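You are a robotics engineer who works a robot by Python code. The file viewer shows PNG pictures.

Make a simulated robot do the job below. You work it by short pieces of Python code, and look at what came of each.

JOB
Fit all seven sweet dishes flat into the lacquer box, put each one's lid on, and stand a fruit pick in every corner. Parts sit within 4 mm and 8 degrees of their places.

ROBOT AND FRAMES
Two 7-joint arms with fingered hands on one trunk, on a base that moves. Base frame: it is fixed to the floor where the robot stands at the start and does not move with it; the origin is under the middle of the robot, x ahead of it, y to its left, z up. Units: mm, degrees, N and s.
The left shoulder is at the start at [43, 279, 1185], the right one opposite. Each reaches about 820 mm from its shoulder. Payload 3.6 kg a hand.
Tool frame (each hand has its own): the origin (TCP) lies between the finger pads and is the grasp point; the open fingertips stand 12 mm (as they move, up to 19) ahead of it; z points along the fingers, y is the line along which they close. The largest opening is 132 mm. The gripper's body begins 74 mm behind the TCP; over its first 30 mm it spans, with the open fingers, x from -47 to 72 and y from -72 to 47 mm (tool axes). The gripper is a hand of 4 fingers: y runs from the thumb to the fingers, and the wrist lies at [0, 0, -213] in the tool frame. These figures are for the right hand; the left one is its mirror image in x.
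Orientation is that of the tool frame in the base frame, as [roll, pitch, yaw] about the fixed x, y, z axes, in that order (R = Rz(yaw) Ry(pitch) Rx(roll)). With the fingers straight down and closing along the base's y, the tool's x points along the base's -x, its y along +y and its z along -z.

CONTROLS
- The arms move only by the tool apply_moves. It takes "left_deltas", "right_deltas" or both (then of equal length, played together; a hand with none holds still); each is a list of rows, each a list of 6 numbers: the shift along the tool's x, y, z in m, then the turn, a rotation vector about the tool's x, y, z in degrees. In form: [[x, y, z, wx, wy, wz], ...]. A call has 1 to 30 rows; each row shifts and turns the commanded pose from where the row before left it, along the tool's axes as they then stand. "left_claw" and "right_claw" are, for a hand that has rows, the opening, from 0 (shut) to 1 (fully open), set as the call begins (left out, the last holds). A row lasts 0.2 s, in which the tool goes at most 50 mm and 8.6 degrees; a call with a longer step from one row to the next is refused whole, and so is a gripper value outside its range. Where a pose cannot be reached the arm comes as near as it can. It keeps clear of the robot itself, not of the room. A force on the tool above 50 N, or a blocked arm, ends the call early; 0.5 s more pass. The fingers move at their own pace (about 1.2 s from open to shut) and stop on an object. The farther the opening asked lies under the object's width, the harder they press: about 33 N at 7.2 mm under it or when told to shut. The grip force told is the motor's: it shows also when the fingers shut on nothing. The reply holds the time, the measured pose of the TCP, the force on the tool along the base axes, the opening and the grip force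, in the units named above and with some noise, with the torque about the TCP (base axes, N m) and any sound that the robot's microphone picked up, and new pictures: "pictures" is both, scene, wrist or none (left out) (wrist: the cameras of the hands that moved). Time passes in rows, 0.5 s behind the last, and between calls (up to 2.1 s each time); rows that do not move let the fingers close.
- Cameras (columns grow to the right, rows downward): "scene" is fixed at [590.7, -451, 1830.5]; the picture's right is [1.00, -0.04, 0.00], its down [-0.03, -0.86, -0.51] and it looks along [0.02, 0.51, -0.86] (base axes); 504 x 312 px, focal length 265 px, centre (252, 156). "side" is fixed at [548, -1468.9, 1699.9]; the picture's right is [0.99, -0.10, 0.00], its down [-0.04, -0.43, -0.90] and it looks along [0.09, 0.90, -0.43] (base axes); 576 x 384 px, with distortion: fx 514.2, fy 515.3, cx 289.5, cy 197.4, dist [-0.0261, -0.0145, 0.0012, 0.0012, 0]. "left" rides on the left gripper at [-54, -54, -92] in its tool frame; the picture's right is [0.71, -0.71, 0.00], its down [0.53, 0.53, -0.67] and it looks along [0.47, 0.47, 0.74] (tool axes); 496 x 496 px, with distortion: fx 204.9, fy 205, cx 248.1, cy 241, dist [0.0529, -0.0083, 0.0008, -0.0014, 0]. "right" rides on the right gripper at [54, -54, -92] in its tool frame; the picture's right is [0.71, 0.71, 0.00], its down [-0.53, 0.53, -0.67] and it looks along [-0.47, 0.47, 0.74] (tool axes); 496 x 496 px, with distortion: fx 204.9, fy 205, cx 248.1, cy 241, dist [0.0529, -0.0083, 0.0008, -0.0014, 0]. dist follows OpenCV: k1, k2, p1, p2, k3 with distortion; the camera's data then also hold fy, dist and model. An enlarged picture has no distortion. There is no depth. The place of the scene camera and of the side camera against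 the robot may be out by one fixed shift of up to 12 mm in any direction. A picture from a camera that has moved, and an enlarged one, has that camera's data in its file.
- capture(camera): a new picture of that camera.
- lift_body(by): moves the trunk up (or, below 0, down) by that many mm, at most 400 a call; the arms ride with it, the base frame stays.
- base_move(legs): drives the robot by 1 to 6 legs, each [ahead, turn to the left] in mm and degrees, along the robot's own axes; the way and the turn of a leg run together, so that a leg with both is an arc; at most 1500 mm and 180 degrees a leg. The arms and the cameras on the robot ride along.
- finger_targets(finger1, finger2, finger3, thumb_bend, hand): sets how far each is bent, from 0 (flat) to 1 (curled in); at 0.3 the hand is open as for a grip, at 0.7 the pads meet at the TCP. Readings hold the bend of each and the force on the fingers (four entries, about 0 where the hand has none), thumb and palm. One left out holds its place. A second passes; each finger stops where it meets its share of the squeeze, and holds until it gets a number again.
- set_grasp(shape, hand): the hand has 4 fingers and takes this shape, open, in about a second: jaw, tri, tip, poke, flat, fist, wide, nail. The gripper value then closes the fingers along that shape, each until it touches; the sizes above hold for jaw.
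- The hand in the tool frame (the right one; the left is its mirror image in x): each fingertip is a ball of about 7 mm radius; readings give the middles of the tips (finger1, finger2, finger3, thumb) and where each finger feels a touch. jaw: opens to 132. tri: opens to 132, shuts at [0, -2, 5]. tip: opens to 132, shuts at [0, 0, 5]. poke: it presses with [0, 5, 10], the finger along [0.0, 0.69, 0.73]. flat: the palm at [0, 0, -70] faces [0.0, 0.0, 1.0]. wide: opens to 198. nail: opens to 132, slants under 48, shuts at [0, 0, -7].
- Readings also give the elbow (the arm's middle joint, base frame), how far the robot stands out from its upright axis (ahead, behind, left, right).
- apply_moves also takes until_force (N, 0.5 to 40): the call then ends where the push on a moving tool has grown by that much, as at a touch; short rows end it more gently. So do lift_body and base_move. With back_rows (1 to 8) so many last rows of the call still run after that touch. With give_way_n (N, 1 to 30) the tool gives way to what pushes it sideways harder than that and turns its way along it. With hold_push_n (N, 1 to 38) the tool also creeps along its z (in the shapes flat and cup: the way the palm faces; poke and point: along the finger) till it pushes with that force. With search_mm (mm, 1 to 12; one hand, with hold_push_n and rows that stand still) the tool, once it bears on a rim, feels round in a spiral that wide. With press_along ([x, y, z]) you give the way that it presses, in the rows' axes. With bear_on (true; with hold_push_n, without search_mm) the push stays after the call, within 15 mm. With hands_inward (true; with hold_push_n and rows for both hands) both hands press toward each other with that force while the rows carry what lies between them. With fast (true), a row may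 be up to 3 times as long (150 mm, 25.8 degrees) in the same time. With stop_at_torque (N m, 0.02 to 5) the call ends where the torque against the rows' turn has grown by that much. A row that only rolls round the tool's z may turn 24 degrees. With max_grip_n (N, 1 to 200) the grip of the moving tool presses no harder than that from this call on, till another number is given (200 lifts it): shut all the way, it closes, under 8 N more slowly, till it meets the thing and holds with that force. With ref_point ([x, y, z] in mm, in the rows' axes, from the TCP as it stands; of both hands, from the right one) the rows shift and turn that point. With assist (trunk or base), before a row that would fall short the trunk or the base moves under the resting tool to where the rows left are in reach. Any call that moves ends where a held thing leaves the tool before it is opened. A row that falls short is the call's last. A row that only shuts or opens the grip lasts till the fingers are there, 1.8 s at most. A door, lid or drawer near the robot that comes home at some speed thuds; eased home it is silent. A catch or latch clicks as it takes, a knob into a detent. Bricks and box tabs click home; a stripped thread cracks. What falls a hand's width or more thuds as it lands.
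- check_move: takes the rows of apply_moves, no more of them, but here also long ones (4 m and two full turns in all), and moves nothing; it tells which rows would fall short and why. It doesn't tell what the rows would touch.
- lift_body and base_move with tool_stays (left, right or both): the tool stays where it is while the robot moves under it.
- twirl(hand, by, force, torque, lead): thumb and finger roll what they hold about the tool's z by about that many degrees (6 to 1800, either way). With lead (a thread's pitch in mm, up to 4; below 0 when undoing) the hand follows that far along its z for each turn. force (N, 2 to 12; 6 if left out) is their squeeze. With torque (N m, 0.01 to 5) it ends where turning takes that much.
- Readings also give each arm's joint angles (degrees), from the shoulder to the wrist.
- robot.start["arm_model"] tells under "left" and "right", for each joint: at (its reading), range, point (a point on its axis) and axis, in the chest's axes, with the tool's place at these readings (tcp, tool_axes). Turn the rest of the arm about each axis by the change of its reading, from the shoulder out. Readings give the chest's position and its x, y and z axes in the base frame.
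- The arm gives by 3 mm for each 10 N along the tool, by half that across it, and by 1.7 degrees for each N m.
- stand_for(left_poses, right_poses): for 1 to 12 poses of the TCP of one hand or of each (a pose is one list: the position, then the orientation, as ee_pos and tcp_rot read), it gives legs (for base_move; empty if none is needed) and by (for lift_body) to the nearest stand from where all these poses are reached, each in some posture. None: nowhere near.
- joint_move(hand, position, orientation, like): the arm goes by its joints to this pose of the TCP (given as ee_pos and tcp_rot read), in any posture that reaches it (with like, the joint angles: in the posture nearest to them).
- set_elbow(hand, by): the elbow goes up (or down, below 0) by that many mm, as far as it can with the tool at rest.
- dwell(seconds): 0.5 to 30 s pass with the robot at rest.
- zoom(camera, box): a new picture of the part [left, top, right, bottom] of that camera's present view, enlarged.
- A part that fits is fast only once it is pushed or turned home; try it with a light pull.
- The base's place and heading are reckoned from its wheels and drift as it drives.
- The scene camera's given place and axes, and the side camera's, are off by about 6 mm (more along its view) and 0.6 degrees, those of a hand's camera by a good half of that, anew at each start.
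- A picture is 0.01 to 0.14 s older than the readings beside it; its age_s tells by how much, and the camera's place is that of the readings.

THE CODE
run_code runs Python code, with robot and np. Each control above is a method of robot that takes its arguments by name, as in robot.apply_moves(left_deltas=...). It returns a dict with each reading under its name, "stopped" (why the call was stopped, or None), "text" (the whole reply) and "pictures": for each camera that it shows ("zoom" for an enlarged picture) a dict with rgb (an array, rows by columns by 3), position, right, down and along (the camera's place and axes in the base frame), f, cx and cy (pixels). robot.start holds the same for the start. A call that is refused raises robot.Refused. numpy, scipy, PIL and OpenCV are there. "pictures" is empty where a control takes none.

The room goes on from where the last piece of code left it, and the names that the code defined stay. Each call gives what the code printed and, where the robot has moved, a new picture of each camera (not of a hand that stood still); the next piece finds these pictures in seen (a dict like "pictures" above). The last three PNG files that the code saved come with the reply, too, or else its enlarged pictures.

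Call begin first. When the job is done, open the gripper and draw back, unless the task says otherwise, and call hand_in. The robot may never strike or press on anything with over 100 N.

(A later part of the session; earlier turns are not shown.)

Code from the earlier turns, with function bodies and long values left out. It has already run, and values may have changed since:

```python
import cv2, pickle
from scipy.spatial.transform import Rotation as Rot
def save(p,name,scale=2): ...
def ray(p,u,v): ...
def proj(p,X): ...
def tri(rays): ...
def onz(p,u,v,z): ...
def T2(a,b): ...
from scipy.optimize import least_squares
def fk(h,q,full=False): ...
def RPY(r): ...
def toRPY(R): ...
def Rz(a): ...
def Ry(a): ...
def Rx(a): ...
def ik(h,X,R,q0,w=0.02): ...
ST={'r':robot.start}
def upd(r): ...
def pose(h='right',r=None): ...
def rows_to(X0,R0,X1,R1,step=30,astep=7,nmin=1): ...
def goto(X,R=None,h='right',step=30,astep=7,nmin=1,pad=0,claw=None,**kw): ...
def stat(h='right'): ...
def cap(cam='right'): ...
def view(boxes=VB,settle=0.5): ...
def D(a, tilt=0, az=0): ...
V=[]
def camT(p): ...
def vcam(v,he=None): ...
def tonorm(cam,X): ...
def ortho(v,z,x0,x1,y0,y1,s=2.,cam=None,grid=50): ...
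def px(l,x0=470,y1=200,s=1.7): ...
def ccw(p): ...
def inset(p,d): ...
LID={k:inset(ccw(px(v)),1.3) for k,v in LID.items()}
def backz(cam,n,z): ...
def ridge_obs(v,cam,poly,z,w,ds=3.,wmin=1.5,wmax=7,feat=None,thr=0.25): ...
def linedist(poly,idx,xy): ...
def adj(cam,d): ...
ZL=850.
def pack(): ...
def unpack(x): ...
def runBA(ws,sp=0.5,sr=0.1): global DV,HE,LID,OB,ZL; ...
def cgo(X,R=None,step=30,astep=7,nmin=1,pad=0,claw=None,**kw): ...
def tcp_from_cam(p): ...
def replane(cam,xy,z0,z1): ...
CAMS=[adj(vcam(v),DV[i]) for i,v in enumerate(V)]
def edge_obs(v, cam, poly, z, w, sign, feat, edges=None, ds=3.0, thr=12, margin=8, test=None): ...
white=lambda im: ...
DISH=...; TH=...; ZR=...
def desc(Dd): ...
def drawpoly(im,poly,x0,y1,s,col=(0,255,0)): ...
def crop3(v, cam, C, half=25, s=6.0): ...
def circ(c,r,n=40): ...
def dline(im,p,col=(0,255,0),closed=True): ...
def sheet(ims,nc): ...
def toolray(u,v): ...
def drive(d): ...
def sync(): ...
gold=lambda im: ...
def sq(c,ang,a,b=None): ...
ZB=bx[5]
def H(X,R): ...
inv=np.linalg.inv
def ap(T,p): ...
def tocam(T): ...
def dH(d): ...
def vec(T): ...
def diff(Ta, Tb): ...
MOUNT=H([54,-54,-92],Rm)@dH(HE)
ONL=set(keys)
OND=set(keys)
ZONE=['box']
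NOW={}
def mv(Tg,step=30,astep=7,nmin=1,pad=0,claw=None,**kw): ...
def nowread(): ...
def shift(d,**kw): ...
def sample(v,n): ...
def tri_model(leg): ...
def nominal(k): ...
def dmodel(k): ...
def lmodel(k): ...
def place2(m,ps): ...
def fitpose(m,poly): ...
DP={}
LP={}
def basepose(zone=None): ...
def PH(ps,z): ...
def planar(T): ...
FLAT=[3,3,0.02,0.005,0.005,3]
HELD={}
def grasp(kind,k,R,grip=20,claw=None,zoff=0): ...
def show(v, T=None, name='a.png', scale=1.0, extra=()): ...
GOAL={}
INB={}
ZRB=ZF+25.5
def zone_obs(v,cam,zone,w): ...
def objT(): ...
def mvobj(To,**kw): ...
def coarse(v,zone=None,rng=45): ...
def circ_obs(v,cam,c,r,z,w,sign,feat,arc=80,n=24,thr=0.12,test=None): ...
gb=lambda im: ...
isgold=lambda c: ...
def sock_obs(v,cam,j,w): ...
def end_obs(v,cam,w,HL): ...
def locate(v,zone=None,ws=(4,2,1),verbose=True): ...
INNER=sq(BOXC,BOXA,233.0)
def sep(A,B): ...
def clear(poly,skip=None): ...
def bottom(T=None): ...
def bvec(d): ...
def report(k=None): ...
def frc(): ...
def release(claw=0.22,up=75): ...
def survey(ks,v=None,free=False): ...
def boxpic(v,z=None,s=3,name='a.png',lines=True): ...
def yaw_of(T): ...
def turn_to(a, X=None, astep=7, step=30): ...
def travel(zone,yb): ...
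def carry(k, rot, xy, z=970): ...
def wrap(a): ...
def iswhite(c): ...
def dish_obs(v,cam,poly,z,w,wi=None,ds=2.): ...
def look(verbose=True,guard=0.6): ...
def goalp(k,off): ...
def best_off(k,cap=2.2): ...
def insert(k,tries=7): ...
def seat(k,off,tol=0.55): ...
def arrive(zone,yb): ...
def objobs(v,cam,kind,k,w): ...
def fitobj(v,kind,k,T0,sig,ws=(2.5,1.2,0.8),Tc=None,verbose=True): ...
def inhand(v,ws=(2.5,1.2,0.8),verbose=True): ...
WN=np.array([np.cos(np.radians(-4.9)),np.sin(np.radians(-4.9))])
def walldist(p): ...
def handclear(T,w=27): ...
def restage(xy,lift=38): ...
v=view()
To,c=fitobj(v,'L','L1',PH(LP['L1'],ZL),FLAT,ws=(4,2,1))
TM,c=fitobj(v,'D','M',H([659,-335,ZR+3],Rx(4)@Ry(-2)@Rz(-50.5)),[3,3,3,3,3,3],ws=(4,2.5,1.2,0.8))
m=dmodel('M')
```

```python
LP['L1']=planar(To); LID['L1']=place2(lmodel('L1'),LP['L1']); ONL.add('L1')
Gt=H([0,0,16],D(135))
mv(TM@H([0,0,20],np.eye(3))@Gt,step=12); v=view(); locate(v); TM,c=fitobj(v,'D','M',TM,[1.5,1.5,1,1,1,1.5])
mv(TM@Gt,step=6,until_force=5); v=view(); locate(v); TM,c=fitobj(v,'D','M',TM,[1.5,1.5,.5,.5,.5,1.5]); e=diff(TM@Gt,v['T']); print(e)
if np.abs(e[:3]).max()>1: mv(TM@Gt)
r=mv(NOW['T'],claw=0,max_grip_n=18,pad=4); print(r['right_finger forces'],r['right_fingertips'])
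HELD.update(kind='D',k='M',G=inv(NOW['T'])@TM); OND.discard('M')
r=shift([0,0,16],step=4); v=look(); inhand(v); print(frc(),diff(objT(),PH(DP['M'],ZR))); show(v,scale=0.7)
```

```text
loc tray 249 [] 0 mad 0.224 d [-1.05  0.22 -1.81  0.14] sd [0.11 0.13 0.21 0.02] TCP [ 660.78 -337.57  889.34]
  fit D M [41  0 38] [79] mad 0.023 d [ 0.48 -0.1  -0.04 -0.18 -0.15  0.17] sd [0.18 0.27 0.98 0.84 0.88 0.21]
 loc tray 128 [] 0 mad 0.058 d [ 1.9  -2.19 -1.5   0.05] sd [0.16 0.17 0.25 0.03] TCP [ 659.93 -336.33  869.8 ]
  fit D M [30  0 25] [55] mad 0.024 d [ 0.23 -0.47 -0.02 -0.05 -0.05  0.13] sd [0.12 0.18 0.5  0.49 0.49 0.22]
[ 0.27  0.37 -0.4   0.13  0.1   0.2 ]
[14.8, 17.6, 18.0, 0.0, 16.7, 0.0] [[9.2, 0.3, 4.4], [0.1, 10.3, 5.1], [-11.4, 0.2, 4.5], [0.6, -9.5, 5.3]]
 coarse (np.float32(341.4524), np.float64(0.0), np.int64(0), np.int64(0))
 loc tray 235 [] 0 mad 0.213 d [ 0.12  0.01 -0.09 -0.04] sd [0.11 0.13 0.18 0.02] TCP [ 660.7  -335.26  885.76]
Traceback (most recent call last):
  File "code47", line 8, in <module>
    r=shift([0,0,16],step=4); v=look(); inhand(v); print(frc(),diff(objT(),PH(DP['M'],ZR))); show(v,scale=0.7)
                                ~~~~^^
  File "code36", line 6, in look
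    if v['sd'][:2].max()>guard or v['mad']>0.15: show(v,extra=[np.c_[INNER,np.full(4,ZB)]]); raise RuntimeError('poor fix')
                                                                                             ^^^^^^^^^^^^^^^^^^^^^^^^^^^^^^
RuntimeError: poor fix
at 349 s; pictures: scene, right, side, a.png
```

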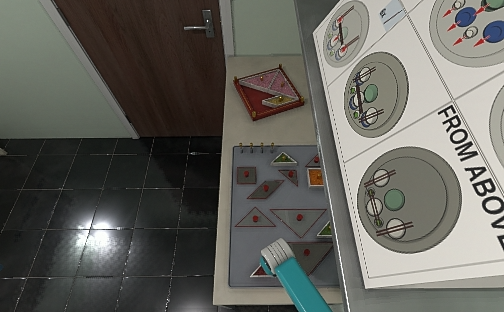

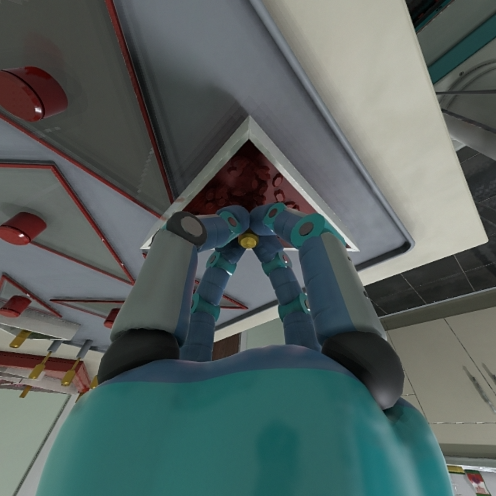

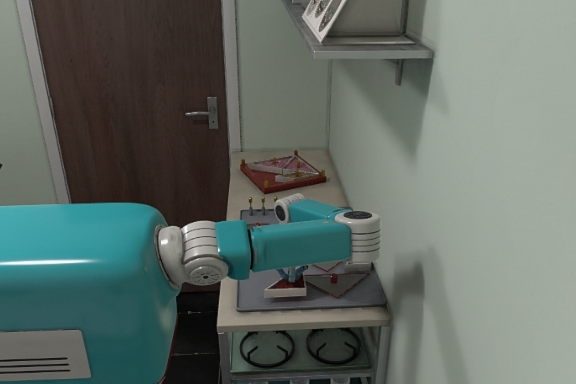

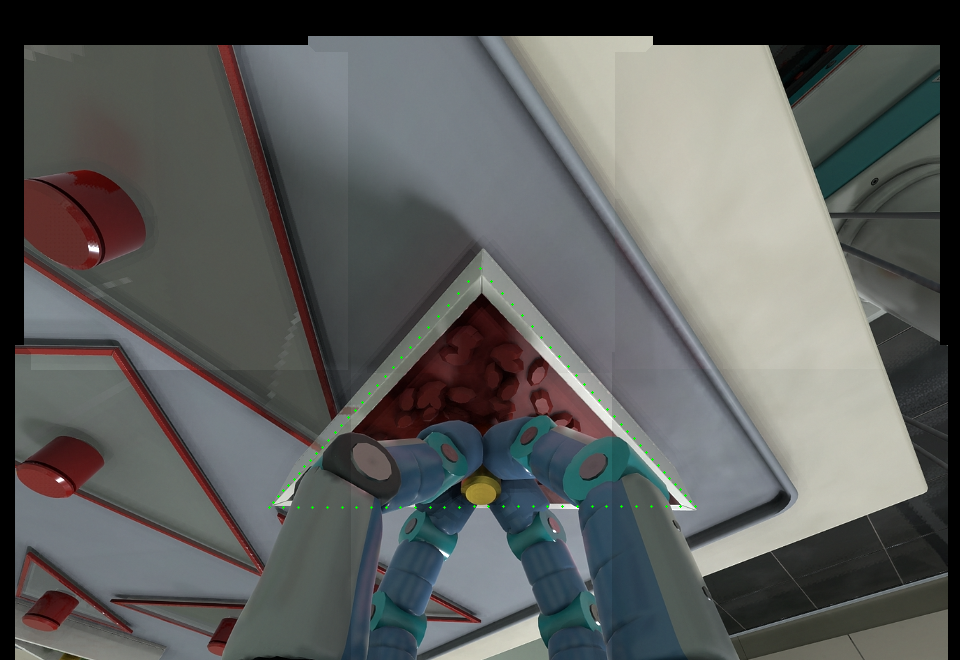

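```python
v=view(); ONL.discard('L1'); locate(v); To,c=fitobj(v,'L','L1',PH(LP['L1'],ZL),FLAT); LP['L1']=planar(To); LID['L1']=place2(lmodel('L1'),LP['L1']); ONL.add('L1')
inhand(v); inhand(v)
carry('M',-69,[660,-320]); stat()
v=arrive('box',50); inhand(v,ws=(4,2.5,1.2,0.8))
mvobj(PH(GOAL['M'],ZRB+62),step=15); v=look(); inhand(v); report(); stat(); show(v,extra=[np.c_[INNER,np.full(4,ZB)]])
```

```text
loc tray 161 [] 0 mad 0.145 d [ 1.29  0.16 -0.4   0.2 ] sd [0.19 0.17 0.21 0.03] TCP [ 661.51 -335.17  885.6 ]
  fit L L1 [ 0 63 70] [133] mad 0.026 d [ 0.75  0.18  0.   -0.    0.    0.11] sd [0.06 0.06 0.02 0.   0.   0.06]
  fit D M [29  0 47] [54, 22] mad 0.026 d [-0.1   0.58 -0.66  0.99  2.    0.09] sd [0.16 0.23 0.89 1.08 0.23 0.18]
  in hand [-0.5   0.38 15.77] axis [-1.87  0.87] yaw -45.10
  fit D M [29  0 47] [54, 22] mad 0.028 d [ 0.   -0.   -0.02  0.04  0.02 -0.  ] sd [0.16 0.23 0.89 1.08 0.23 0.17]
  in hand [-0.5   0.38 15.75] axis [-1.89  0.91] yaw -45.10
right pos [668.2, -349.5, 987.3] rot [179.2, 2.3, -166.6] F [-0.8, -0.7, 0.0] T [0.04, 0.01, 0.01] w 6.7 gf 18.1 q [35.0, 89.2, -30.9, 110.5, 90.0, -89.9, 9.8] base [153.3, -675.9, 82.5]
 drove 727 turn 0.2
 coarse (np.float32(293.71744), np.float64(-1.0), np.int64(10), np.int64(-8))
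 loc box 222 [0, 1, 2, 3] 4 mad 0.024 d [-0.3   0.16  0.62 -0.14] sd [0.13 0.12 0.13 0.01] TCP [719.49 407.39 986.35]
 base [217.81  58.17  85.17] gap 57 dh 0.1
  fit D M [29  0 25] [54] mad 0.018 d [-0.02  0.11 -0.1  -0.28 -0.36 -0.47] sd [0.25 0.23 0.89 1.19 1.21 0.26]
  in hand [-0.52  0.49 15.64] axis [-1.53  0.64] yaw -45.58
 loc 213 mad 0.027 sd [0.1  0.09 0.16]
  fit D M [29  0 25] [54] mad 0.012 d [ 0.01  0.    0.01  0.02  0.01 -0.02] sd [0.24 0.23 0.89 1.22 1.22 0.27]
  in hand [-0.69  0.45 15.61] axis [-0.23  0.54] yaw -45.40
  off goal (box axes) [-1.41 -0.27 61.61] tilt [ 0.35 -1.26] yaw -0.20 bottom z [60.75 63.35 60.74] clear {'w0': 0.51, 'w3': 0.09, 'P': 2.54}
right pos [739.4, 356.8, 932.0] rot [179.5, 1.5, -167.3] F [-0.5, 0.1, -1.4] T [0.02, 0.03, -0.01] w 6.6 gf 18.1 q [28.1, 87.9, -32.0, 115.6, 85.5, -84.1, 14.8] base [241.7, 52.5, 82.4]
at 364 s; pictures: scene, right, left, side, a.png
```

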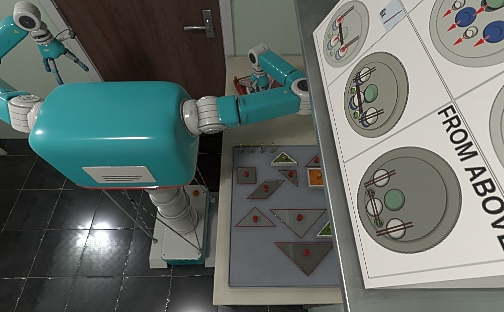

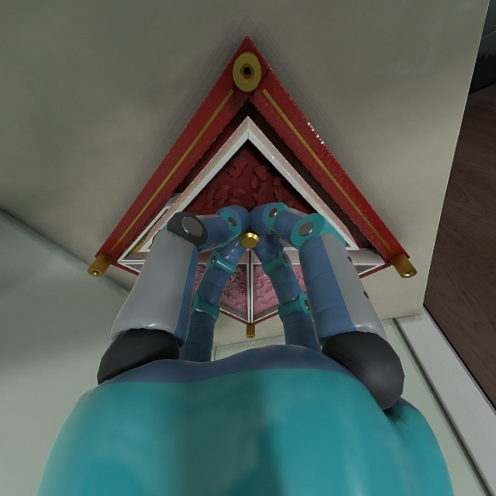

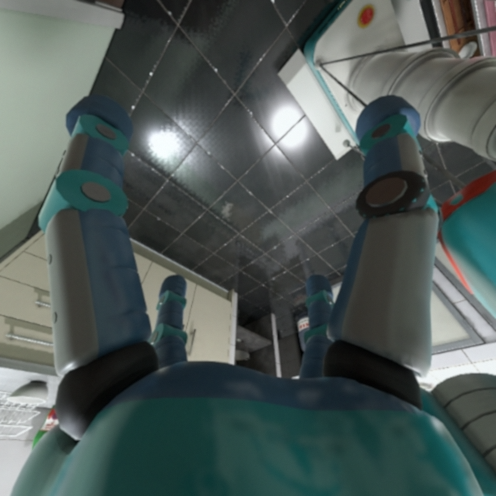

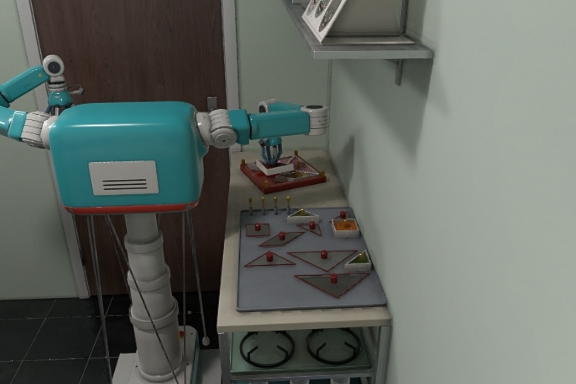

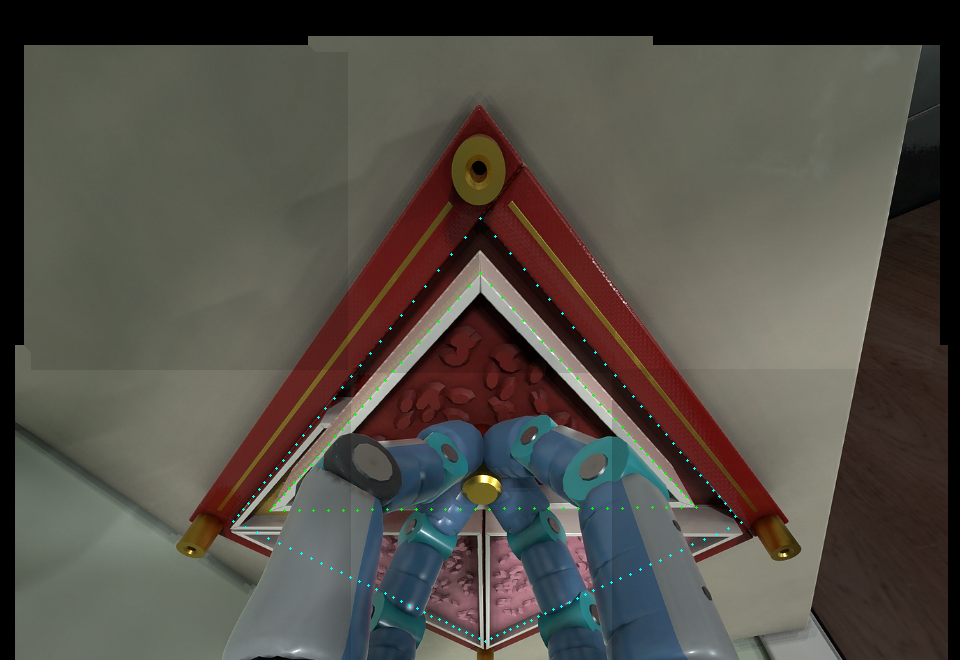

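```python
import inspect
def objobs(v,cam,kind,k,w):
    if kind=='D':
        m=dmodel(k); oo,oi=dish_obs(v,cam,m,0.,w,ds=1.5); O=[(m,0.,oo,0.),(m,TH,oi,0.)]
        if v.get('held'):
            n=len(m); side=linedist(m,np.arange(n),np.tile(cam[0][:2],(n,1))); lw=lambda im: 100*np.log(im.min(-1)+30)
            ob=edge_obs(v,cam,m,-25.5,min(w,1.5),-1,lw,[i for i in range(n) if side[i]>10],test=lambda a,b:a.min()>50 and a.min()>1.25*b.min(),ds=3,thr=20,margin=5)
            O.append((m,0.,ob,-25.5))
    else:
        m=lmodel(k); O=[(m,0.,ridge_obs(v,cam,m,0.,w,ds=1.5),0.)]
    return [o for o in O if len(o[2])]
inhand(v);inhand(v); report()
v,ok=insert('M')
if ok: v=seat('M',[-0.9,-0.9],tol=0.7)
show(v,extra=[np.c_[INNER,np.full(4,ZB)]],scale=0.7)
```

```text
fit D M [52  0 47] [54, 45] mad 0.011 d [-0.   -0.05 -0.02  0.3  -0.05  0.06] sd [0.16 0.16 0.88 0.2  0.21 0.11]
  in hand [-0.69  0.4  15.6 ] axis [-0.18  0.84] yaw -45.34
  fit D M [52  0 47] [54, 45] mad 0.011 d [ 0.01 -0.   -0.03  0.   -0.    0.  ] sd [0.16 0.16 0.88 0.2  0.21 0.11]
  in hand [-0.69  0.39 15.57] axis [-0.17  0.84] yaw -45.34
  off goal (box axes) [-1.42 -0.33 61.65] tilt [ 0.08 -1.39] yaw -0.26 bottom z [60.96 63.67 60.35] clear {'w0': 0.24, 'w3': 0.07, 'P': 2.74}
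 best offset [ 0.22  0.23 -0.  ] {'w0': 1.27, 'w3': 1.27, 'P': 1.14}
 loc 194 mad 0.018 sd [0.14 0.17 0.26]
  off goal (box axes) [ 1.32  1.08 28.05] tilt [-0.05  0.08] yaw -0.17 bottom z [28.13 27.95 28.07] clear {'w0': 1.89, 'w3': 2.21, 'P': 0.03}
  off goal (box axes) [ 0.17  0.71 29.71] tilt [-0.09  0.17] yaw 0.54 bottom z [29.86 29.48 29.79] clear {'w0': 1.38, 'w3': 0.42, 'P': 0.15}
  off goal (box axes) [ 0.22  0.52 29.92] tilt [0.42 0.06] yaw 0.13 bottom z [29.61 29.72 30.44] clear {'w0': 1.66, 'w3': 1.11, 'P': 0.61}
  off goal (box axes) [ 0.16 -0.03 29.72] tilt [-0.16 -0.43] yaw 0.16 bottom z [29.66 30.39 29.11] clear {'w0': 0.79, 'w3': 1.16, 'P': 1.11}
  off goal (box axes) [0.11 0.15 4.13] tilt [-0.12 -0.42] yaw 0.49 bottom z [4.04 4.78 3.58] clear {'w0': 0.77, 'w3': 0.67, 'P': 0.54}
  F [ 0.08 -0.29 -1.04]
  off goal (box axes) [-0.6  -1.13  1.4 ] tilt [-0.07 -0.01] yaw 0.21 bottom z [1.46 1.44 1.31] clear {'w0': -0.26, 'w3': 0.17, 'P': 2.41}
  F [-0.14 -0.02 -1.2 ]
STOPPED: stopped in row 4 (right hand): the force on the tool changed by as much as was asked; the commanded pose now lies on the row's line, as far along as the tool got
  off goal (box axes) [-0.74 -1.1  -0.51] tilt [-0.05 -0.03] yaw 0.09 bottom z [-0.48 -0.45 -0.59] clear {'w0': -0.14, 'w3': 0.19, 'P': 2.64}
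  F [0.41 0.73 1.42]
at 376 s; pictures: scene, right, side, a.png
```

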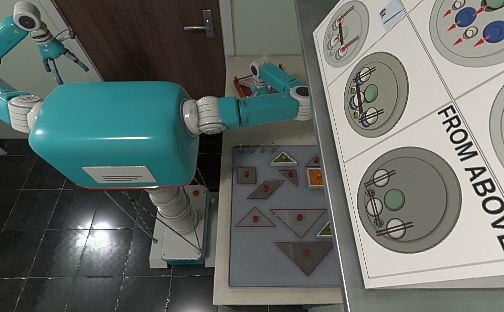

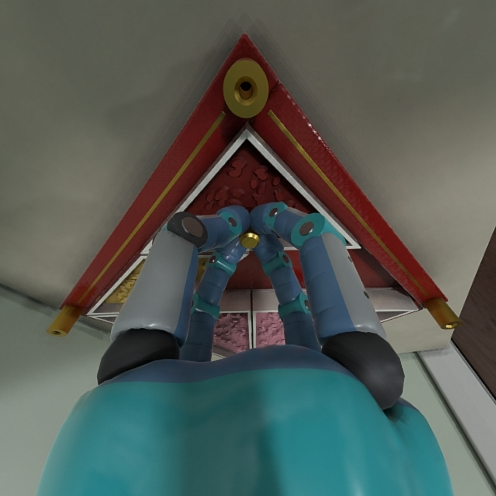

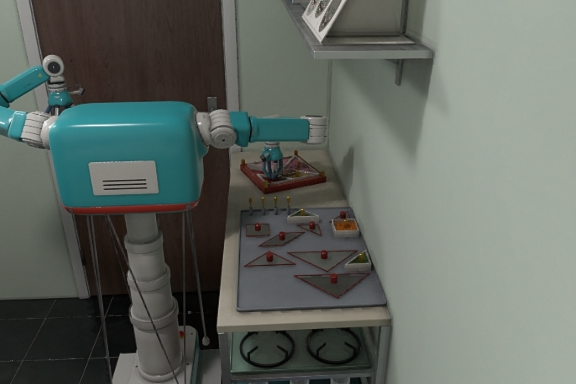

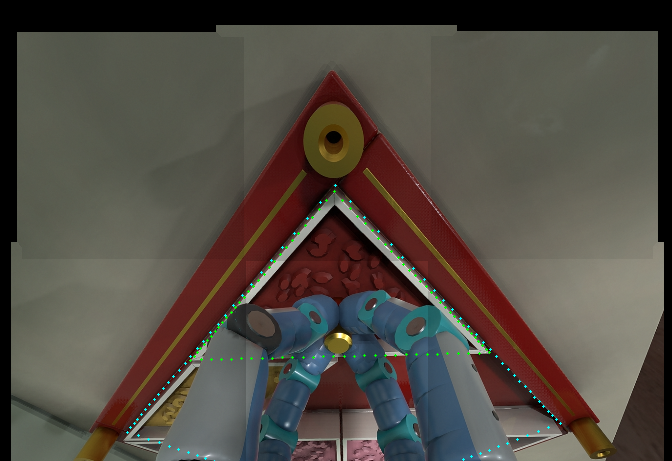

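```python
k=release(); turn_to(20,[750,450,1000]); v=survey(list(INB)); boxpic(v,s=2)
def freespot(kind,k,xy,a):
    p=place2(dmodel(k),[*xy,a]); c={('L',j):sep(p,place2(dmodel(j),LP[j])) for j in ONL if (kind,k)!=('L',j)}; c.update({('D',j):sep(p,DISH[j]) for j in OND if (kind,k)!=('D',j)})
    return min(c.values())
print(freespot('D','S2',[600,-310],-50))
turn_to(-20,[720,400,1000])
v=arrive('tray',-560)
v=view(); locate(v)
for k in sorted(ONL):
    To,c=fitobj(v,'L',k,PH(LP[k],ZL),FLAT,verbose=False); print(k,c,planar(To)-LP[k])
```

```text
loc box 210 [1, 2, 3] 2 mad 0.023 d [ 0.78  0.19 -0.11 -0.01] sd [0.18 0.13 0.08 0.02] TCP [750.16 449.15 997.42]
   L1 [98 25 37] off [0.78 0.01 0.03] rot [-0.   -0.    0.04] {'w0': 1.86, 'w1': -0.02, 'w2': 1.78, 'L2': 2.19, 'P': 1.54}
   L2 [23 32 92] off [0.44 1.06 0.02] rot [ 0.    0.   -0.02] {'w1': 1.37, 'w2': -0.26, 'w3': 2.27, 'L1': 2.26}
   P [70 44 70 47] off [0.19 0.34 0.05] rot [ 0.   -0.   -0.57] {'w0': 0.45, 'w1': 1.92, 'L1': 1.51, 'M': 2.66}
   M [ 48 101  51] off [-0.58 -1.04  0.05] rot [0.   0.   0.04] {'w0': -0.02, 'w3': 0.41, 'P': 2.57}
47.2642049735849
 drove -621 turn 0.4
 coarse (np.float32(926.27), np.float64(-0.5), np.int64(1), np.int64(-6))
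 loc tray 353 [] 0 mad 0.094 d [ 0.35  1.28 -1.02  0.05] sd [0.1  0.08 0.07 0.01] TCP [ 666.12 -212.13 1001.49]
 base [ 171.7  -568.31   86.83] gap 50 dh 1.7
 loc tray 352 [] 0 mad 0.093 d [-0.1  -0.02 -1.1  -0.  ] sd [0.11 0.08 0.07 0.01] TCP [ 666.12 -212.14 1001.52]
L1 [48 57 93] [-0.51 -0.32 -0.01]
L2 [ 0  0 32] [ 0.05  0.04 -0.02]
M [61 91 59] [0.06 0.02 0.02]
P [62 39  3  0] [-0.06 -0.01  0.05]
Q [40 40 34 40] [ 0.05 -0.09 -0.08]
  no edges for L S1
S1 None [0. 0. 0.]
  no edges for L S2
S2 None [0. 0. 0.]
at 389 s; pictures: scene, right, left, side, a.png
```

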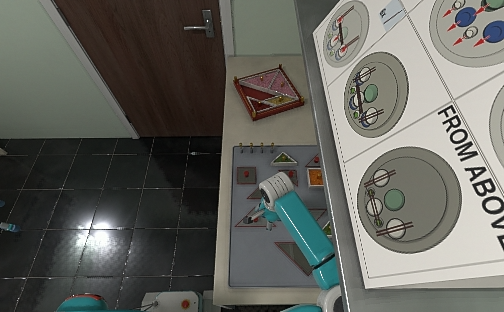

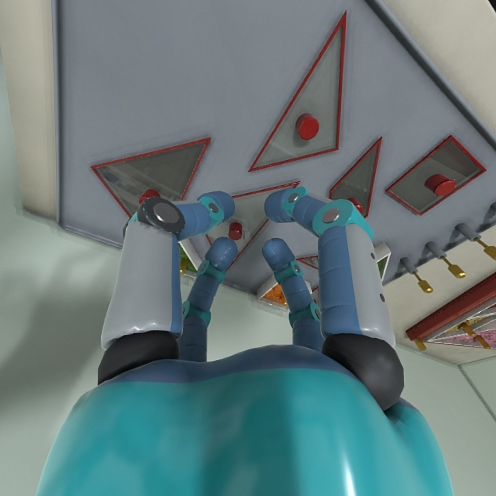

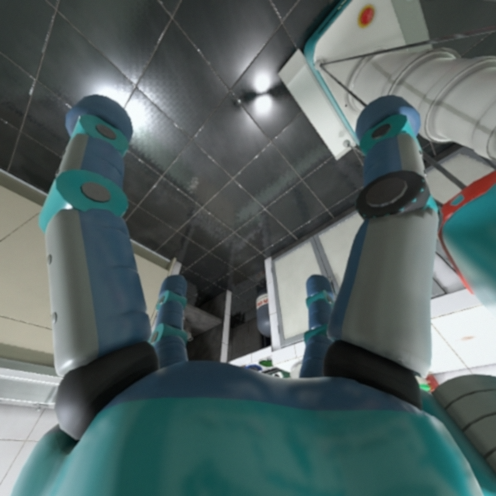

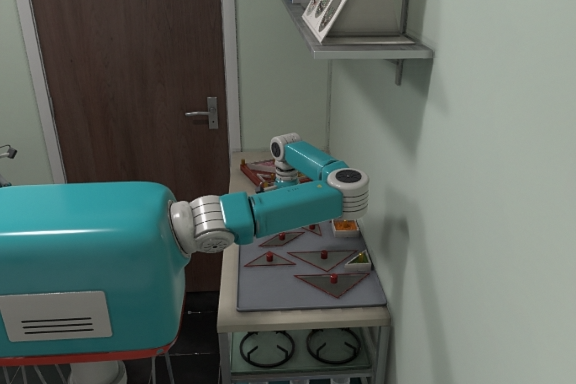

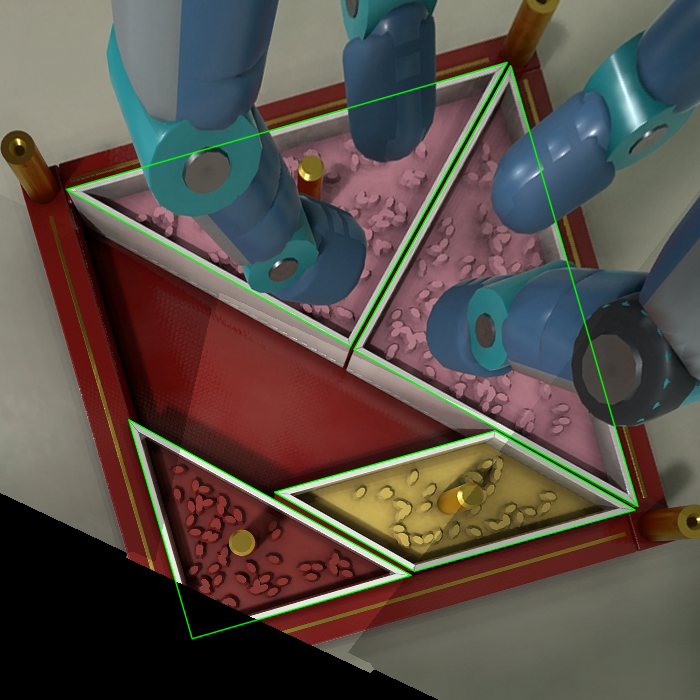

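```python
ONL.discard('L1'); locate(v); To,c=fitobj(v,'L','L1',PH(LP['L1'],ZL),FLAT); LP['L1']=planar(To); LID['L1']=place2(lmodel('L1'),LP['L1']); ONL.add('L1')
R=D(-49.9,21,-4.9)
mv(H([840,-226,930],R),claw=0.18); v=look(); stat(); print(ST['r']['right_elbow'])
mv(H(np.r_[DP['S2'][:2]-6*WN,900]-5*R[:,2],R),step=8,until_force=4); v=look(); print(handclear(NOW['T'],24))
r=grasp('D','S2',R,grip=12,claw=0.18,zoff=1.5)
v=look(); print('closed',diff(objT(),PH(DP['S2'],ZR)))
r=shift([-3,0,7],step=3); v=look(); inhand(v); print(frc(),diff(objT(),PH(DP['S2'],ZR))); show(v,scale=0.7)
```

```text
loc tray 278 [] 0 mad 0.061 d [-0.08 -0.16 -1.05 -0.03] sd [0.11 0.1  0.18 0.01] TCP [ 666.04 -212.31 1001.57]
  fit L L1 [48 57 93] [198] mad 0.024 d [-0.73 -0.48  0.   -0.   -0.   -0.04] sd [0.04 0.04 0.02 0.   0.   0.04]
 loc 258 mad 0.029 sd [0.14 0.12 0.11]
right pos [855.1, -272.3, 929.2] rot [164.7, 14.7, 124.5] F [0.5, -0.4, -0.3] T [-0.02, 0.05, -0.01] w 24.4 gf 0.0 q [24.6, 91.6, -34.1, 94.3, 71.2, -82.9, 60.4] base [166.7, -572.7, 83.3]
[768.5, -544.8, 1189.5]
 loc 192 mad 0.025 sd [0.13 0.11 0.11]
{'tip': 17.3, 'dip': 14.7, 'knuckle': 13.5, 'palm': 18.9, 'wrist': 44.7, 'cam': 122.0}
 loc tray 159 [] 0 mad 0.034 d [-0.59 -1.16 -0.39 -0.1 ] sd [0.12 0.11 0.1  0.04] TCP [ 887.38 -229.41  888.46]
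  fit D S2 [ 0 43 38] [38, 43] mad 0.008 d [-0.01  0.02  0.    0.   -0.    0.  ] sd [0.08 0.06 0.02 0.   0.   0.11]
 loc tray 127 [] 0 mad 0.052 d [-0.03  0.68 -1.41  0.09] sd [0.12 0.15 0.1  0.06] TCP [ 886.11 -229.9   868.41]
  fit D S2 [ 0 24 22] [22, 24] mad 0.010 d [-0.06 -0.02 -0.   -0.    0.   -0.06] sd [0.11 0.16 0.02 0.   0.   0.26]
  centring error [ 0.58  0.04  0.39 -0.06  0.09  0.07]
right pos [900.5, -278.5, 868.7] rot [164.7, 14.6, 124.5] F [-0.6, 0.2, -0.7] T [0.01, 0.03, -0.03] w 9.6 gf 11.8 q [22.3, 85.1, -36.6, 81.5, 67.2, -75.0, 53.0] base [166.7, -572.7, 83.2]
  fingers [10.0, 10.2, 11.0, 0.0, 10.8, 0.0] [[9.1, -0.5, 5.4], [-0.3, 9.8, 5.0], [-10.6, 0.2, 4.6], [0.0, -9.4, 3.7]]
 loc 92 mad 0.029 sd [0.14 0.16 0.1 ]
closed [-0.05 -0.84  1.11 -2.11 -2.15 -0.61]
 loc 99 mad 0.031 sd [0.13 0.14 0.1 ]
  fit D S2 [ 0 50 22] [22, 24, 26] mad 0.012 d [-0.02  0.07  0.01 -0.5   0.11 -0.12] sd [0.29 0.16 0.79 0.86 0.36 0.26]
  in hand [ 1.62 -2.6  15.59] axis [-10.62  12.57] yaw -179.00
[-0.16  0.05 -0.85] [-1.74 -0.4   8.41 -1.7  -4.34 -0.1 ]
at 401 s; pictures: scene, right, side, a.png
```

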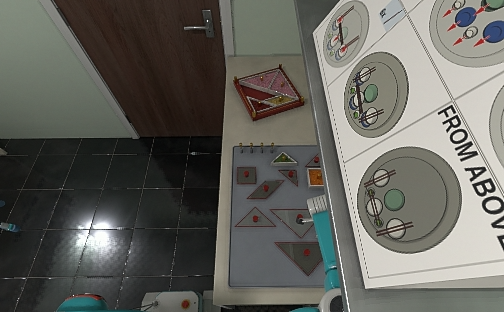

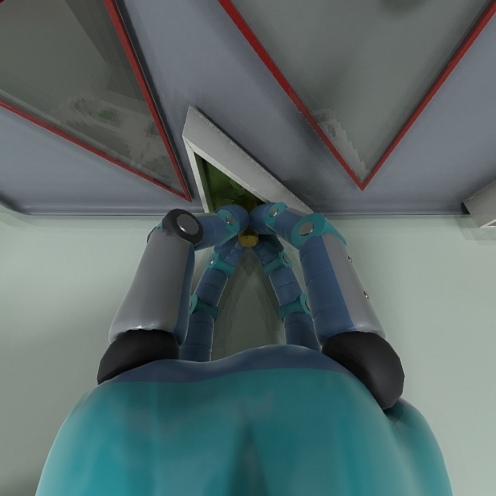

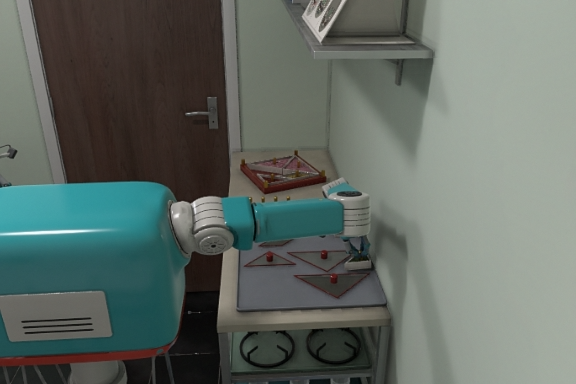

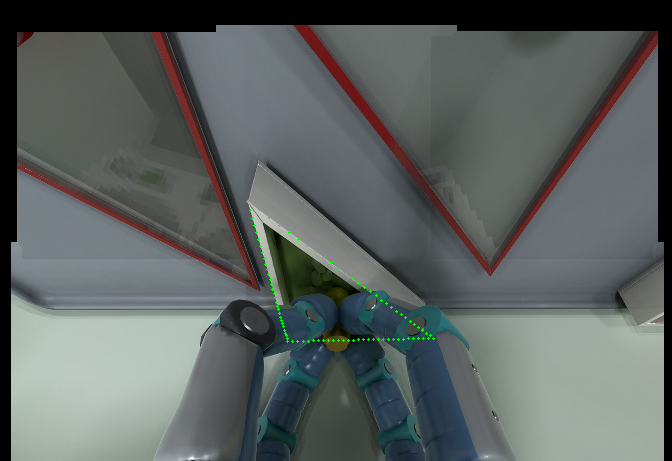

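```python
print(freespot('D','S2',[625,-300],-50),freespot('D','S2',[610,-285],-50))
v=restage([610,-285]); print(DP['S2'])
turn_to(-50,[*DP['S2'][:2],925]); v=look(); stat()
r=grasp('D','S2',D(-50),grip=15,claw=0.18)
r=shift([0,0,12],step=4); v=look(); inhand(v); print(frc(),diff(objT(),PH(DP['S2'],ZR))); show(v,scale=0.7)
```

```text
22.58001263806358 38.83026925065464
 loc 234 mad 0.101 sd [0.08 0.11 0.12]
[ 0.75  0.9  39.86 -1.01 -1.74  0.45]
 coarse (np.float32(294.54626), np.float64(0.0), np.int64(-1), np.int64(1))
 loc tray 211 [] 0 mad 0.157 d [-1.01  1.01 -0.27 -0.  ] sd [0.14 0.11 0.1  0.02] TCP [ 606.93 -285.4   873.72]
Traceback (most recent call last):
  File "code52", line 2, in <module>
    v=restage([610,-285]); print(DP['S2'])
  File "code44", line 5, in restage
    mvobj(PH([*xy,a],z0+6),step=6,until_force=3); v=look(); print(diff(objT(),PH([*xy,a],z0)))
                                                    ~~~~^^
  File "code36", line 6, in look
    if v['sd'][:2].max()>guard or v['mad']>0.15: show(v,extra=[np.c_[INNER,np.full(4,ZB)]]); raise RuntimeError('poor fix')
                                                                                             ^^^^^^^^^^^^^^^^^^^^^^^^^^^^^^
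RuntimeError: poor fix
at 409 s; pictures: scene, right, side, a.png
```

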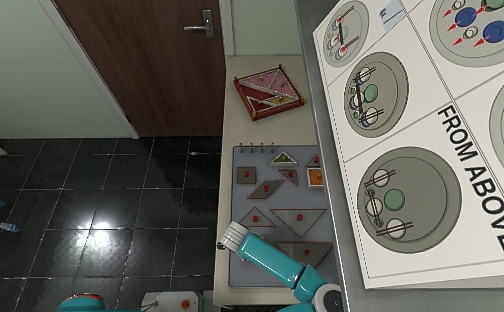

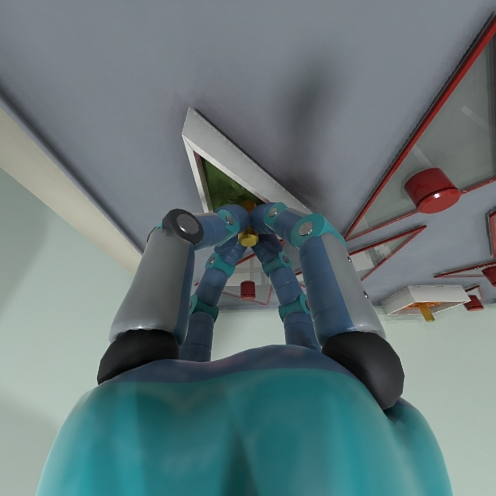

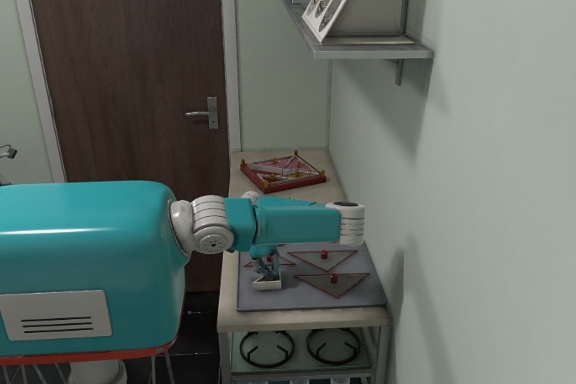

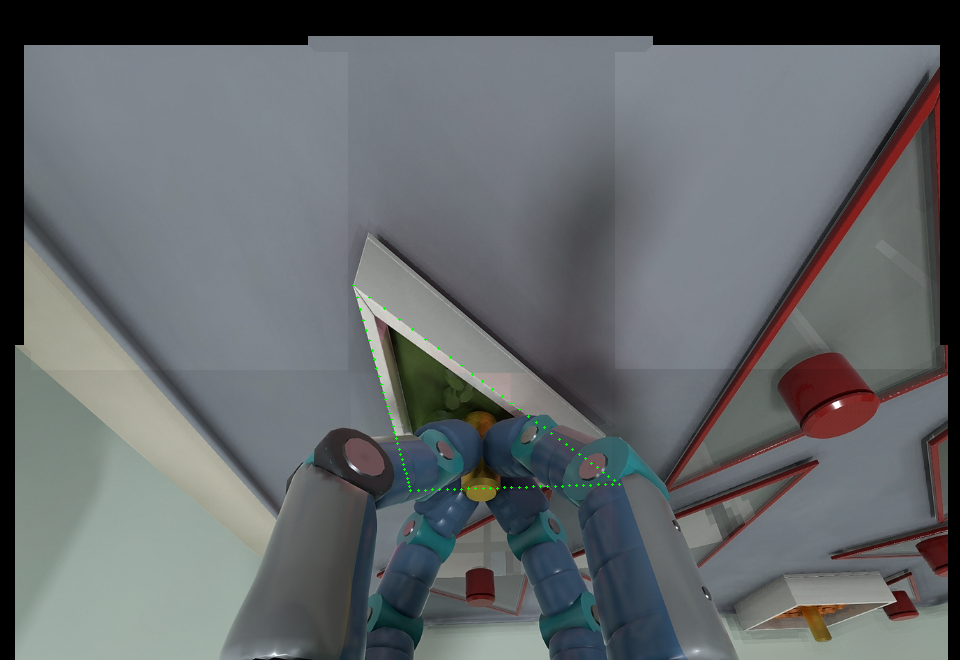

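```python
def look(verbose=True,guard=0.6):
    v=view(); locate(v,verbose=False); mm=0.15 if ZONE[0]=='box' else 0.35
    if v['sd'][:2].max()>guard or v['mad']>mm:
        coarse(v); locate(v)
        if v['sd'][:2].max()>guard or v['mad']>mm: show(v,extra=[np.c_[INNER,np.full(4,ZB)]]); raise RuntimeError('poor fix')
    if verbose: print(' loc',v['n'],'mad %.3f'%v['mad'],'sd',v['sd'][:3])
    if HELD.get('kind') in ('D','L'): inhand(v,verbose=False)
    return v
def setdown(xy):
    kind,k=HELD['kind'],HELD['k']; z0=ZR if kind=='D' else ZL; a=planar(objT())[2]
    mvobj(PH([*xy,a],z0-4),step=1.5,until_force=2.5); v=look(); print(diff(objT(),PH([*xy,a],z0)),frc())
    ps=planar(objT()); mv(NOW['T'],claw=0.18 if kind=='D' else 0.27,pad=3); HELD.clear(); shift([0,0,25],step=6); shift([0,0,25],step=15)
    v=look(); To,c=fitobj(v,kind,k,PH(ps,z0),FLAT,ws=(4,2,1)); ps=planar(To)
    if kind=='D': DP[k]=ps; DISH[k]=place2(dmodel(k),ps); OND.add(k)
    else: LP[k]=ps; LID[k]=place2(lmodel(k),ps); ONL.add(k)
    return v
def restage(xy,lift=38):
    kind,k=HELD['kind'],HELD['k']; z0=ZR if kind=='D' else ZL; a=planar(objT())[2]
    assert freespot(kind,k,xy,a)>10
    T=objT(); shift([-4,0,z0+lift-T[2,3]],step=8)
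    mvobj(PH([*xy,a],z0+lift),step=20); v=look(); print(diff(objT(),PH([*xy,a],z0)))
    mvobj(PH([*xy,a],z0+6),step=6,until_force=3); v=look(); print(diff(objT(),PH([*xy,a],z0)))
    return setdown(xy)
v=look(); v=setdown([610,-285]); print(DP['S2'])
turn_to(-50,[*DP['S2'][:2],925]); v=look(); stat()
r=grasp('D','S2',D(-50),grip=15,claw=0.18)
r=shift([0,0,12],step=4); v=look(); inhand(v); print(frc(),diff(objT(),PH(DP['S2'],ZR))); show(v,scale=0.7)
```

```text
loc 215 mad 0.189 sd [0.14 0.11 0.11]
STOPPED: stopped in row 7 (right hand): the force on the tool changed by as much as was asked; the commanded pose now lies on the row's line, as far along as the tool got
 loc 192 mad 0.110 sd [0.13 0.1  0.09]
[-2.04 -0.32  0.59 -0.32 -0.28  0.26] [ 0.45  0.11 -0.01]
 loc 263 mad 0.118 sd [0.09 0.1  0.12]
  fit D S2 [ 7 62 47] [54, 62] mad 0.015 d [ 1.83 -0.36 -0.    0.    0.    0.09] sd [0.07 0.04 0.02 0.   0.   0.07]
[ 609.79 -285.68  -49.4 ]
 loc 352 mad 0.056 sd [0.07 0.05 0.07]
right pos [622.4, -317.3, 925.4] rot [-179.9, -0.3, 126.7] F [0.1, 0.4, 1.1] T [0.02, 0.0, 0.01] w 22.4 gf 0.1 q [15.5, 93.3, -24.6, 129.4, 86.0, -79.1, 89.6] base [166.7, -572.7, 83.2]
 loc tray 248 [] 0 mad 0.093 d [-1.02  0.5  -1.93 -0.03] sd [0.07 0.05 0.07 0.01] TCP [ 609.83 -286.83  888.64]
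  fit D S2 [ 0 31 29] [29, 31] mad 0.006 d [-0.09 -0.09  0.   -0.    0.   -0.06] sd [0.1  0.1  0.02 0.   0.   0.17]
 loc tray 149 [] 0 mad 0.062 d [ 0.41  0.12 -0.75 -0.14] sd [0.09 0.07 0.08 0.02] TCP [ 608.94 -285.4   868.35]
  fit D S2 [ 0 24 22] [22, 24] mad 0.006 d [ 0.13  0.06  0.   -0.    0.   -0.02] sd [0.11 0.16 0.02 0.   0.   0.25]
  centring error [ 0.89 -0.31 -0.72  0.05 -0.16  0.43]
right pos [622.5, -317.7, 867.9] rot [-179.9, -0.1, 126.2] F [-0.2, 0.3, 0.0] T [-0.02, -0.03, -0.01] w 3.5 gf 10.8 q [13.6, 86.0, -30.3, 126.6, 76.0, -77.3, 90.5] base [166.7, -572.7, 83.2]
  fingers [8.2, 11.8, 10.5, 0.1, 11.4, 0.1] [[9.1, 0.0, 4.6], [-0.4, 11.3, 5.9], [-10.6, 0.4, 6.0], [0.0, -8.2, 5.6]]
 loc 151 mad 0.076 sd [0.15 0.18 0.19]
  fit D S2 [ 0 42 21] [21, 23, 19] mad 0.008 d [ 0.02  0.05 -0.    0.27  0.03  0.04] sd [0.29 0.12 0.82 1.22 0.3  0.38]
  in hand [-0.71  1.42 16.53] axis [-2.73  0.84] yaw 179.39
[-0.08 -0.3  -1.05] [ 1.5   0.28 12.67  1.5   2.61 -0.35]
at 424 s; pictures: scene, right, side, a.png
```

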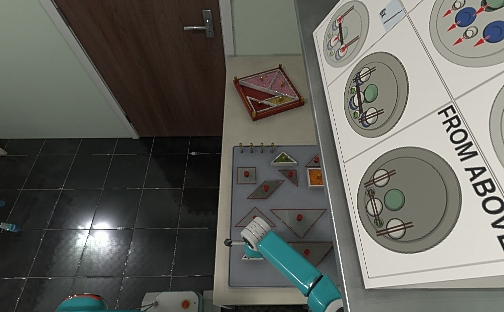

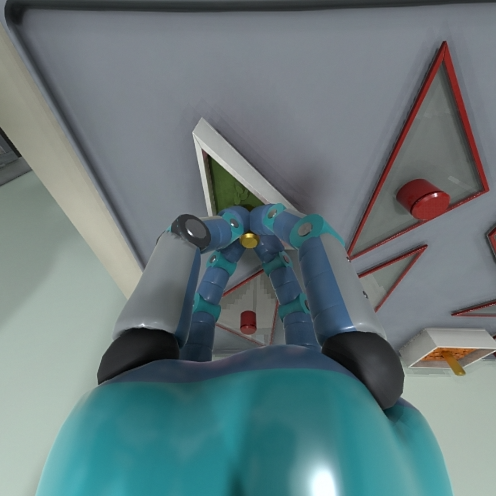

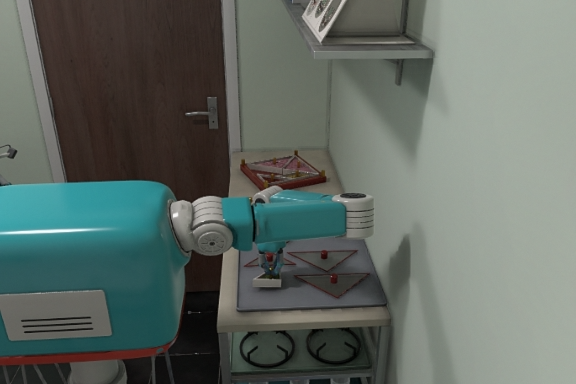

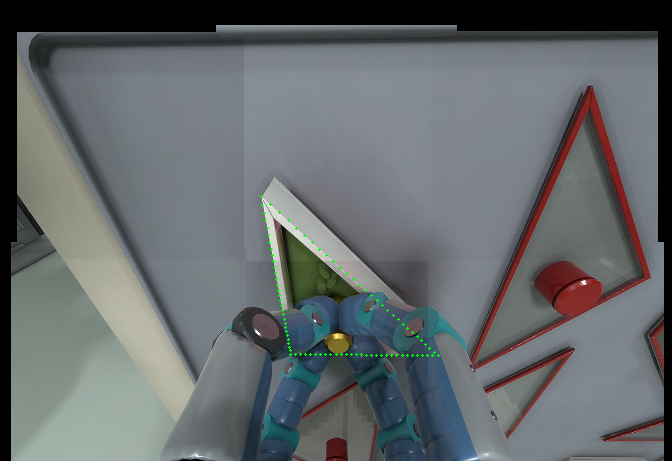

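```python
DP0={'L1':np.array([577.73,-270.26]),'L2':np.array([653.87,-356.15])}
tp=lambda a,b: gold(a)>0.35 and gold(b)<0.2
RP,ZP=5.8,18.8
for w in (1.5,0.8):
    OS=[(i,k,circ_obs(v_,CAMS[i],DP0[k],RP,ZR+ZP,w,-1,gb,arc=85,thr=10,test=tp)) for i,v_ in enumerate(V) for k in DP0]; OS=[o for o in OS if len(o[2])>8]
    f=lambda x:np.concatenate([np.linalg.norm(backz(CAMS[i],o,ZR+x[1])[:,:2]-DP0[k],axis=1)-x[0] for i,k,o in OS])
    s=least_squares(f,[RP,ZP],loss='cauchy',f_scale=0.15); RP,ZP=s.x; print(s.x,len(s.fun),np.median(np.abs(s.fun)))
def post_obs(v,cam,w):
    v['nomask']=True; o=circ_obs(v,cam,[0,0],RP,ZP,w,-1,gb,arc=85,thr=10,test=tp); v['nomask']=False; return o
cam=tocam(inv(HELD['G'])@MOUNT); o=post_obs(v,cam,1.5); print(len(o),np.linalg.norm(backz(cam,o,ZP)[:,:2],axis=1)-RP)
im,pr=crop3(dict(v,nomask=True),cam,[0,0,15],14,20); dline(im,pr(circ([0,0,ZP],RP)))
for q in pr(backz(cam,o,ZP)): cv2.circle(im,(int(q[0]),int(q[1])),2,(255,0,0),-1)
save(im,'a.png',1)
```

```text
[ 5.99 18.39] 163 0.2117740190743138
[ 6.03 18.28] 148 0.18594514875184887
24 [-0.21 -0.2  -1.2  -1.   -0.74 -0.49 -0.26 -0.07  0.12  0.22  0.29  0.36  0.41  0.37  0.31  0.23  0.14  0.   -0.19 -0.41 -0.68 -0.92  0.12  0.12]
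at 424 s; pictures: a.png
```

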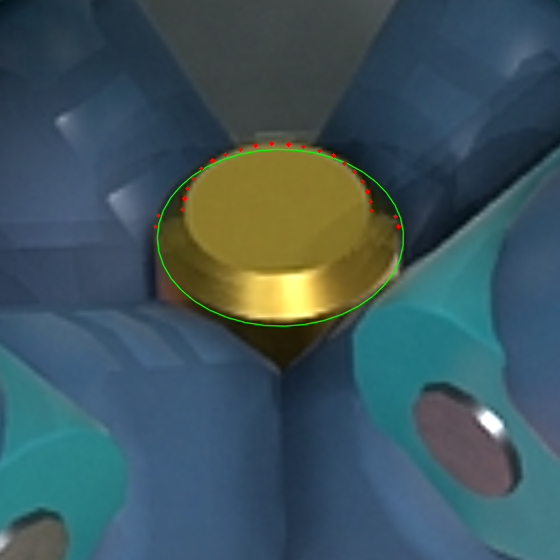

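```python
RP,ZP=4.5,20.
zz=[]
for i,v_ in enumerate(V):
    for k in DP0:
        el=np.degrees(np.arctan2(np.linalg.norm(CAMS[i][0][:2]-DP0[k]),CAMS[i][0][2]-872))
        o=circ_obs(v_,CAMS[i],DP0[k],RP,ZR+ZP,1.0,-1,gb,arc=25,thr=10,test=tp,n=8)
        if len(o)>4 and el>45:
            f=lambda z: np.median(np.linalg.norm(backz(CAMS[i],o,ZR+z)[:,:2]-DP0[k],axis=1)-RP)
            zz.append((round(el),round(20-f(20)/(f(21)-f(20)),2)))
print(zz)
def post_obs(v,cam,w):
    v['nomask']=True; o=circ_obs(v,cam,[0,0],RP,ZP,w,-1,gb,arc=65,thr=10,test=tp,n=16); v['nomask']=False; return o
def fitobj(v,kind,k,T0,sig,ws=(2.5,1.2,0.8),Tc=None,verbose=True,post=False):
    Tc=v['Tc'] if Tc is None else Tc; d=np.zeros(6); sig=np.array(sig,float)
    def To(d): return H(T0[:3,3]+d[:3],Rot.from_rotvec(d[3:],degrees=True).as_matrix()@T0[:3,:3])
    for w in ws:
        cam=tocam(inv(To(d))@Tc); O=objobs(v,cam,kind,k,w)
        op=post_obs(v,cam,min(w,1.2)) if post and kind=='D' else []
        if not O: print('  no edges for',kind,k); return T0,None
        def res(d,split=False):
            c=tocam(inv(To(d))@Tc)
            e=np.concatenate([linedist(p,o[:,0].astype(int),backz(c,o[:,1:3],z))+off for p,off,o,z in O])
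            if split: return e
            if len(op): e=np.r_[e,np.linalg.norm(backz(c,op,ZP)[:,:2],axis=1)-RP]
            fs=max(0.15,w/5)
            return np.r_[np.sign(e)*fs*np.sqrt(np.log1p((e/fs)**2))/0.3,d/sig]
        s=least_squares(res,d);d=s.x
    e=res(d,True); sd=np.sqrt(np.diag(inv(s.jac.T@s.jac)))
    cnt=np.bincount(np.concatenate([o[2][:,0] for o in O]).astype(int)[np.abs(e)<0.4],minlength=len(O[0][0]))
    if verbose: print('  fit',kind,k,cnt,[len(o[2]) for o in O],len(op),'mad %.3f'%np.median(np.abs(e)),'d',d,'sd',sd)
    v['fitsd']=sd
    return To(d),cnt
def inhand(v,ws=(2.5,1.2,0.8),verbose=True):
    low=ZONE[0]=='box' and objT()[2,3]<ZRB+27
    v['held']=not low
    sig=[0.3,0.3,0.3,0.3,0.3,1.5] if low else [0.5,0.5,0.7,1.5,1.5,3]
    G,c=fitobj(v,HELD['kind'],HELD['k'],HELD['G'],sig,ws,Tc=MOUNT,verbose=verbose,post=True)
    v['held']=False; HELD['G']=G; HELD['cnt']=c
    if verbose: print('  in hand',G[:3,3],'axis',np.degrees(G[:2,2]),'yaw %.2f'%planar(G)[2])
    return G
inhand(v);inhand(v)
carry('S2',66,[640,-240]); stat()
v=arrive('box',160); inhand(v,ws=(4,2.5,1.2,0.8))
mvobj(PH(GOAL['S2'],ZRB+62),step=15); v=look(); inhand(v); report(); stat(); show(v,extra=[np.c_[INNER,np.full(4,ZB)]])
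```

```text
[(51, np.float64(20.17)), (54, np.float64(20.28))]
  fit D S2 [ 0 42 21] [21, 23, 19] 16 mad 0.006 d [ 0.07  0.   -0.16  0.36 -0.06  0.09] sd [0.14 0.12 0.26 0.77 0.2  0.32]
  in hand [-0.64  1.42 16.37] axis [-2.67  1.19] yaw 179.50
  fit D S2 [ 0 42 21] [21, 23, 19] 16 mad 0.006 d [ 0.01 -0.01 -0.01  0.04 -0.01  0.01] sd [0.14 0.12 0.26 0.77 0.2  0.32]
  in hand [-0.64  1.41 16.36] axis [-2.66  1.23] yaw 179.52
right pos [653.1, -275.2, 987.7] rot [178.6, 2.4, -168.0] F [-0.5, -0.2, -0.4] T [-0.03, -0.02, 0.03] w 4.4 gf 15.1 q [24.8, 92.3, -21.1, 121.0, 90.9, -89.0, 18.3] base [166.7, -572.7, 83.2]
 drove 729 turn -1.2
 coarse (np.float32(249.71732), np.float64(-0.5), np.int64(7), np.int64(-4))
 loc box 196 [1, 3] 4 mad 0.022 d [-0.63 -0.07  0.73  0.08] sd [0.16 0.25 0.1  0.02] TCP [704.31 482.53 986.89]
 base [228.54 166.41  85.29] gap 56 dh 0.2
  fit D S2 [ 0 41 21] [21, 23, 18] 16 mad 0.014 d [-0.03 -0.09  0.08 -0.26 -0.88  0.18] sd [0.14 0.12 0.28 0.8  0.21 0.32]
  in hand [-0.67  1.31 16.44] axis [-1.78  0.96] yaw 179.69
 coarse (np.float32(107.19276), np.float64(0.0), np.int64(-9), np.int64(31))
 loc box 53 [] 0 mad 0.012 d [-0.05 -0.02 -0.    0.01] sd [1.41 4.8  0.8  0.05] TCP [655.74 481.   930.44]
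Traceback (most recent call last):
  File "code55", line 44, in <module>
    mvobj(PH(GOAL['S2'],ZRB+62),step=15); v=look(); inhand(v); report(); stat(); show(v,extra=[np.c_[INNER,np.full(4,ZB)]])
                                            ~~~~^^
  File "code53", line 5, in look
    if v['sd'][:2].max()>guard or v['mad']>mm: show(v,extra=[np.c_[INNER,np.full(4,ZB)]]); raise RuntimeError('poor fix')
                                                                                           ^^^^^^^^^^^^^^^^^^^^^^^^^^^^^^
RuntimeError: poor fix
at 438 s; pictures: scene, right, left, side, a.png
```

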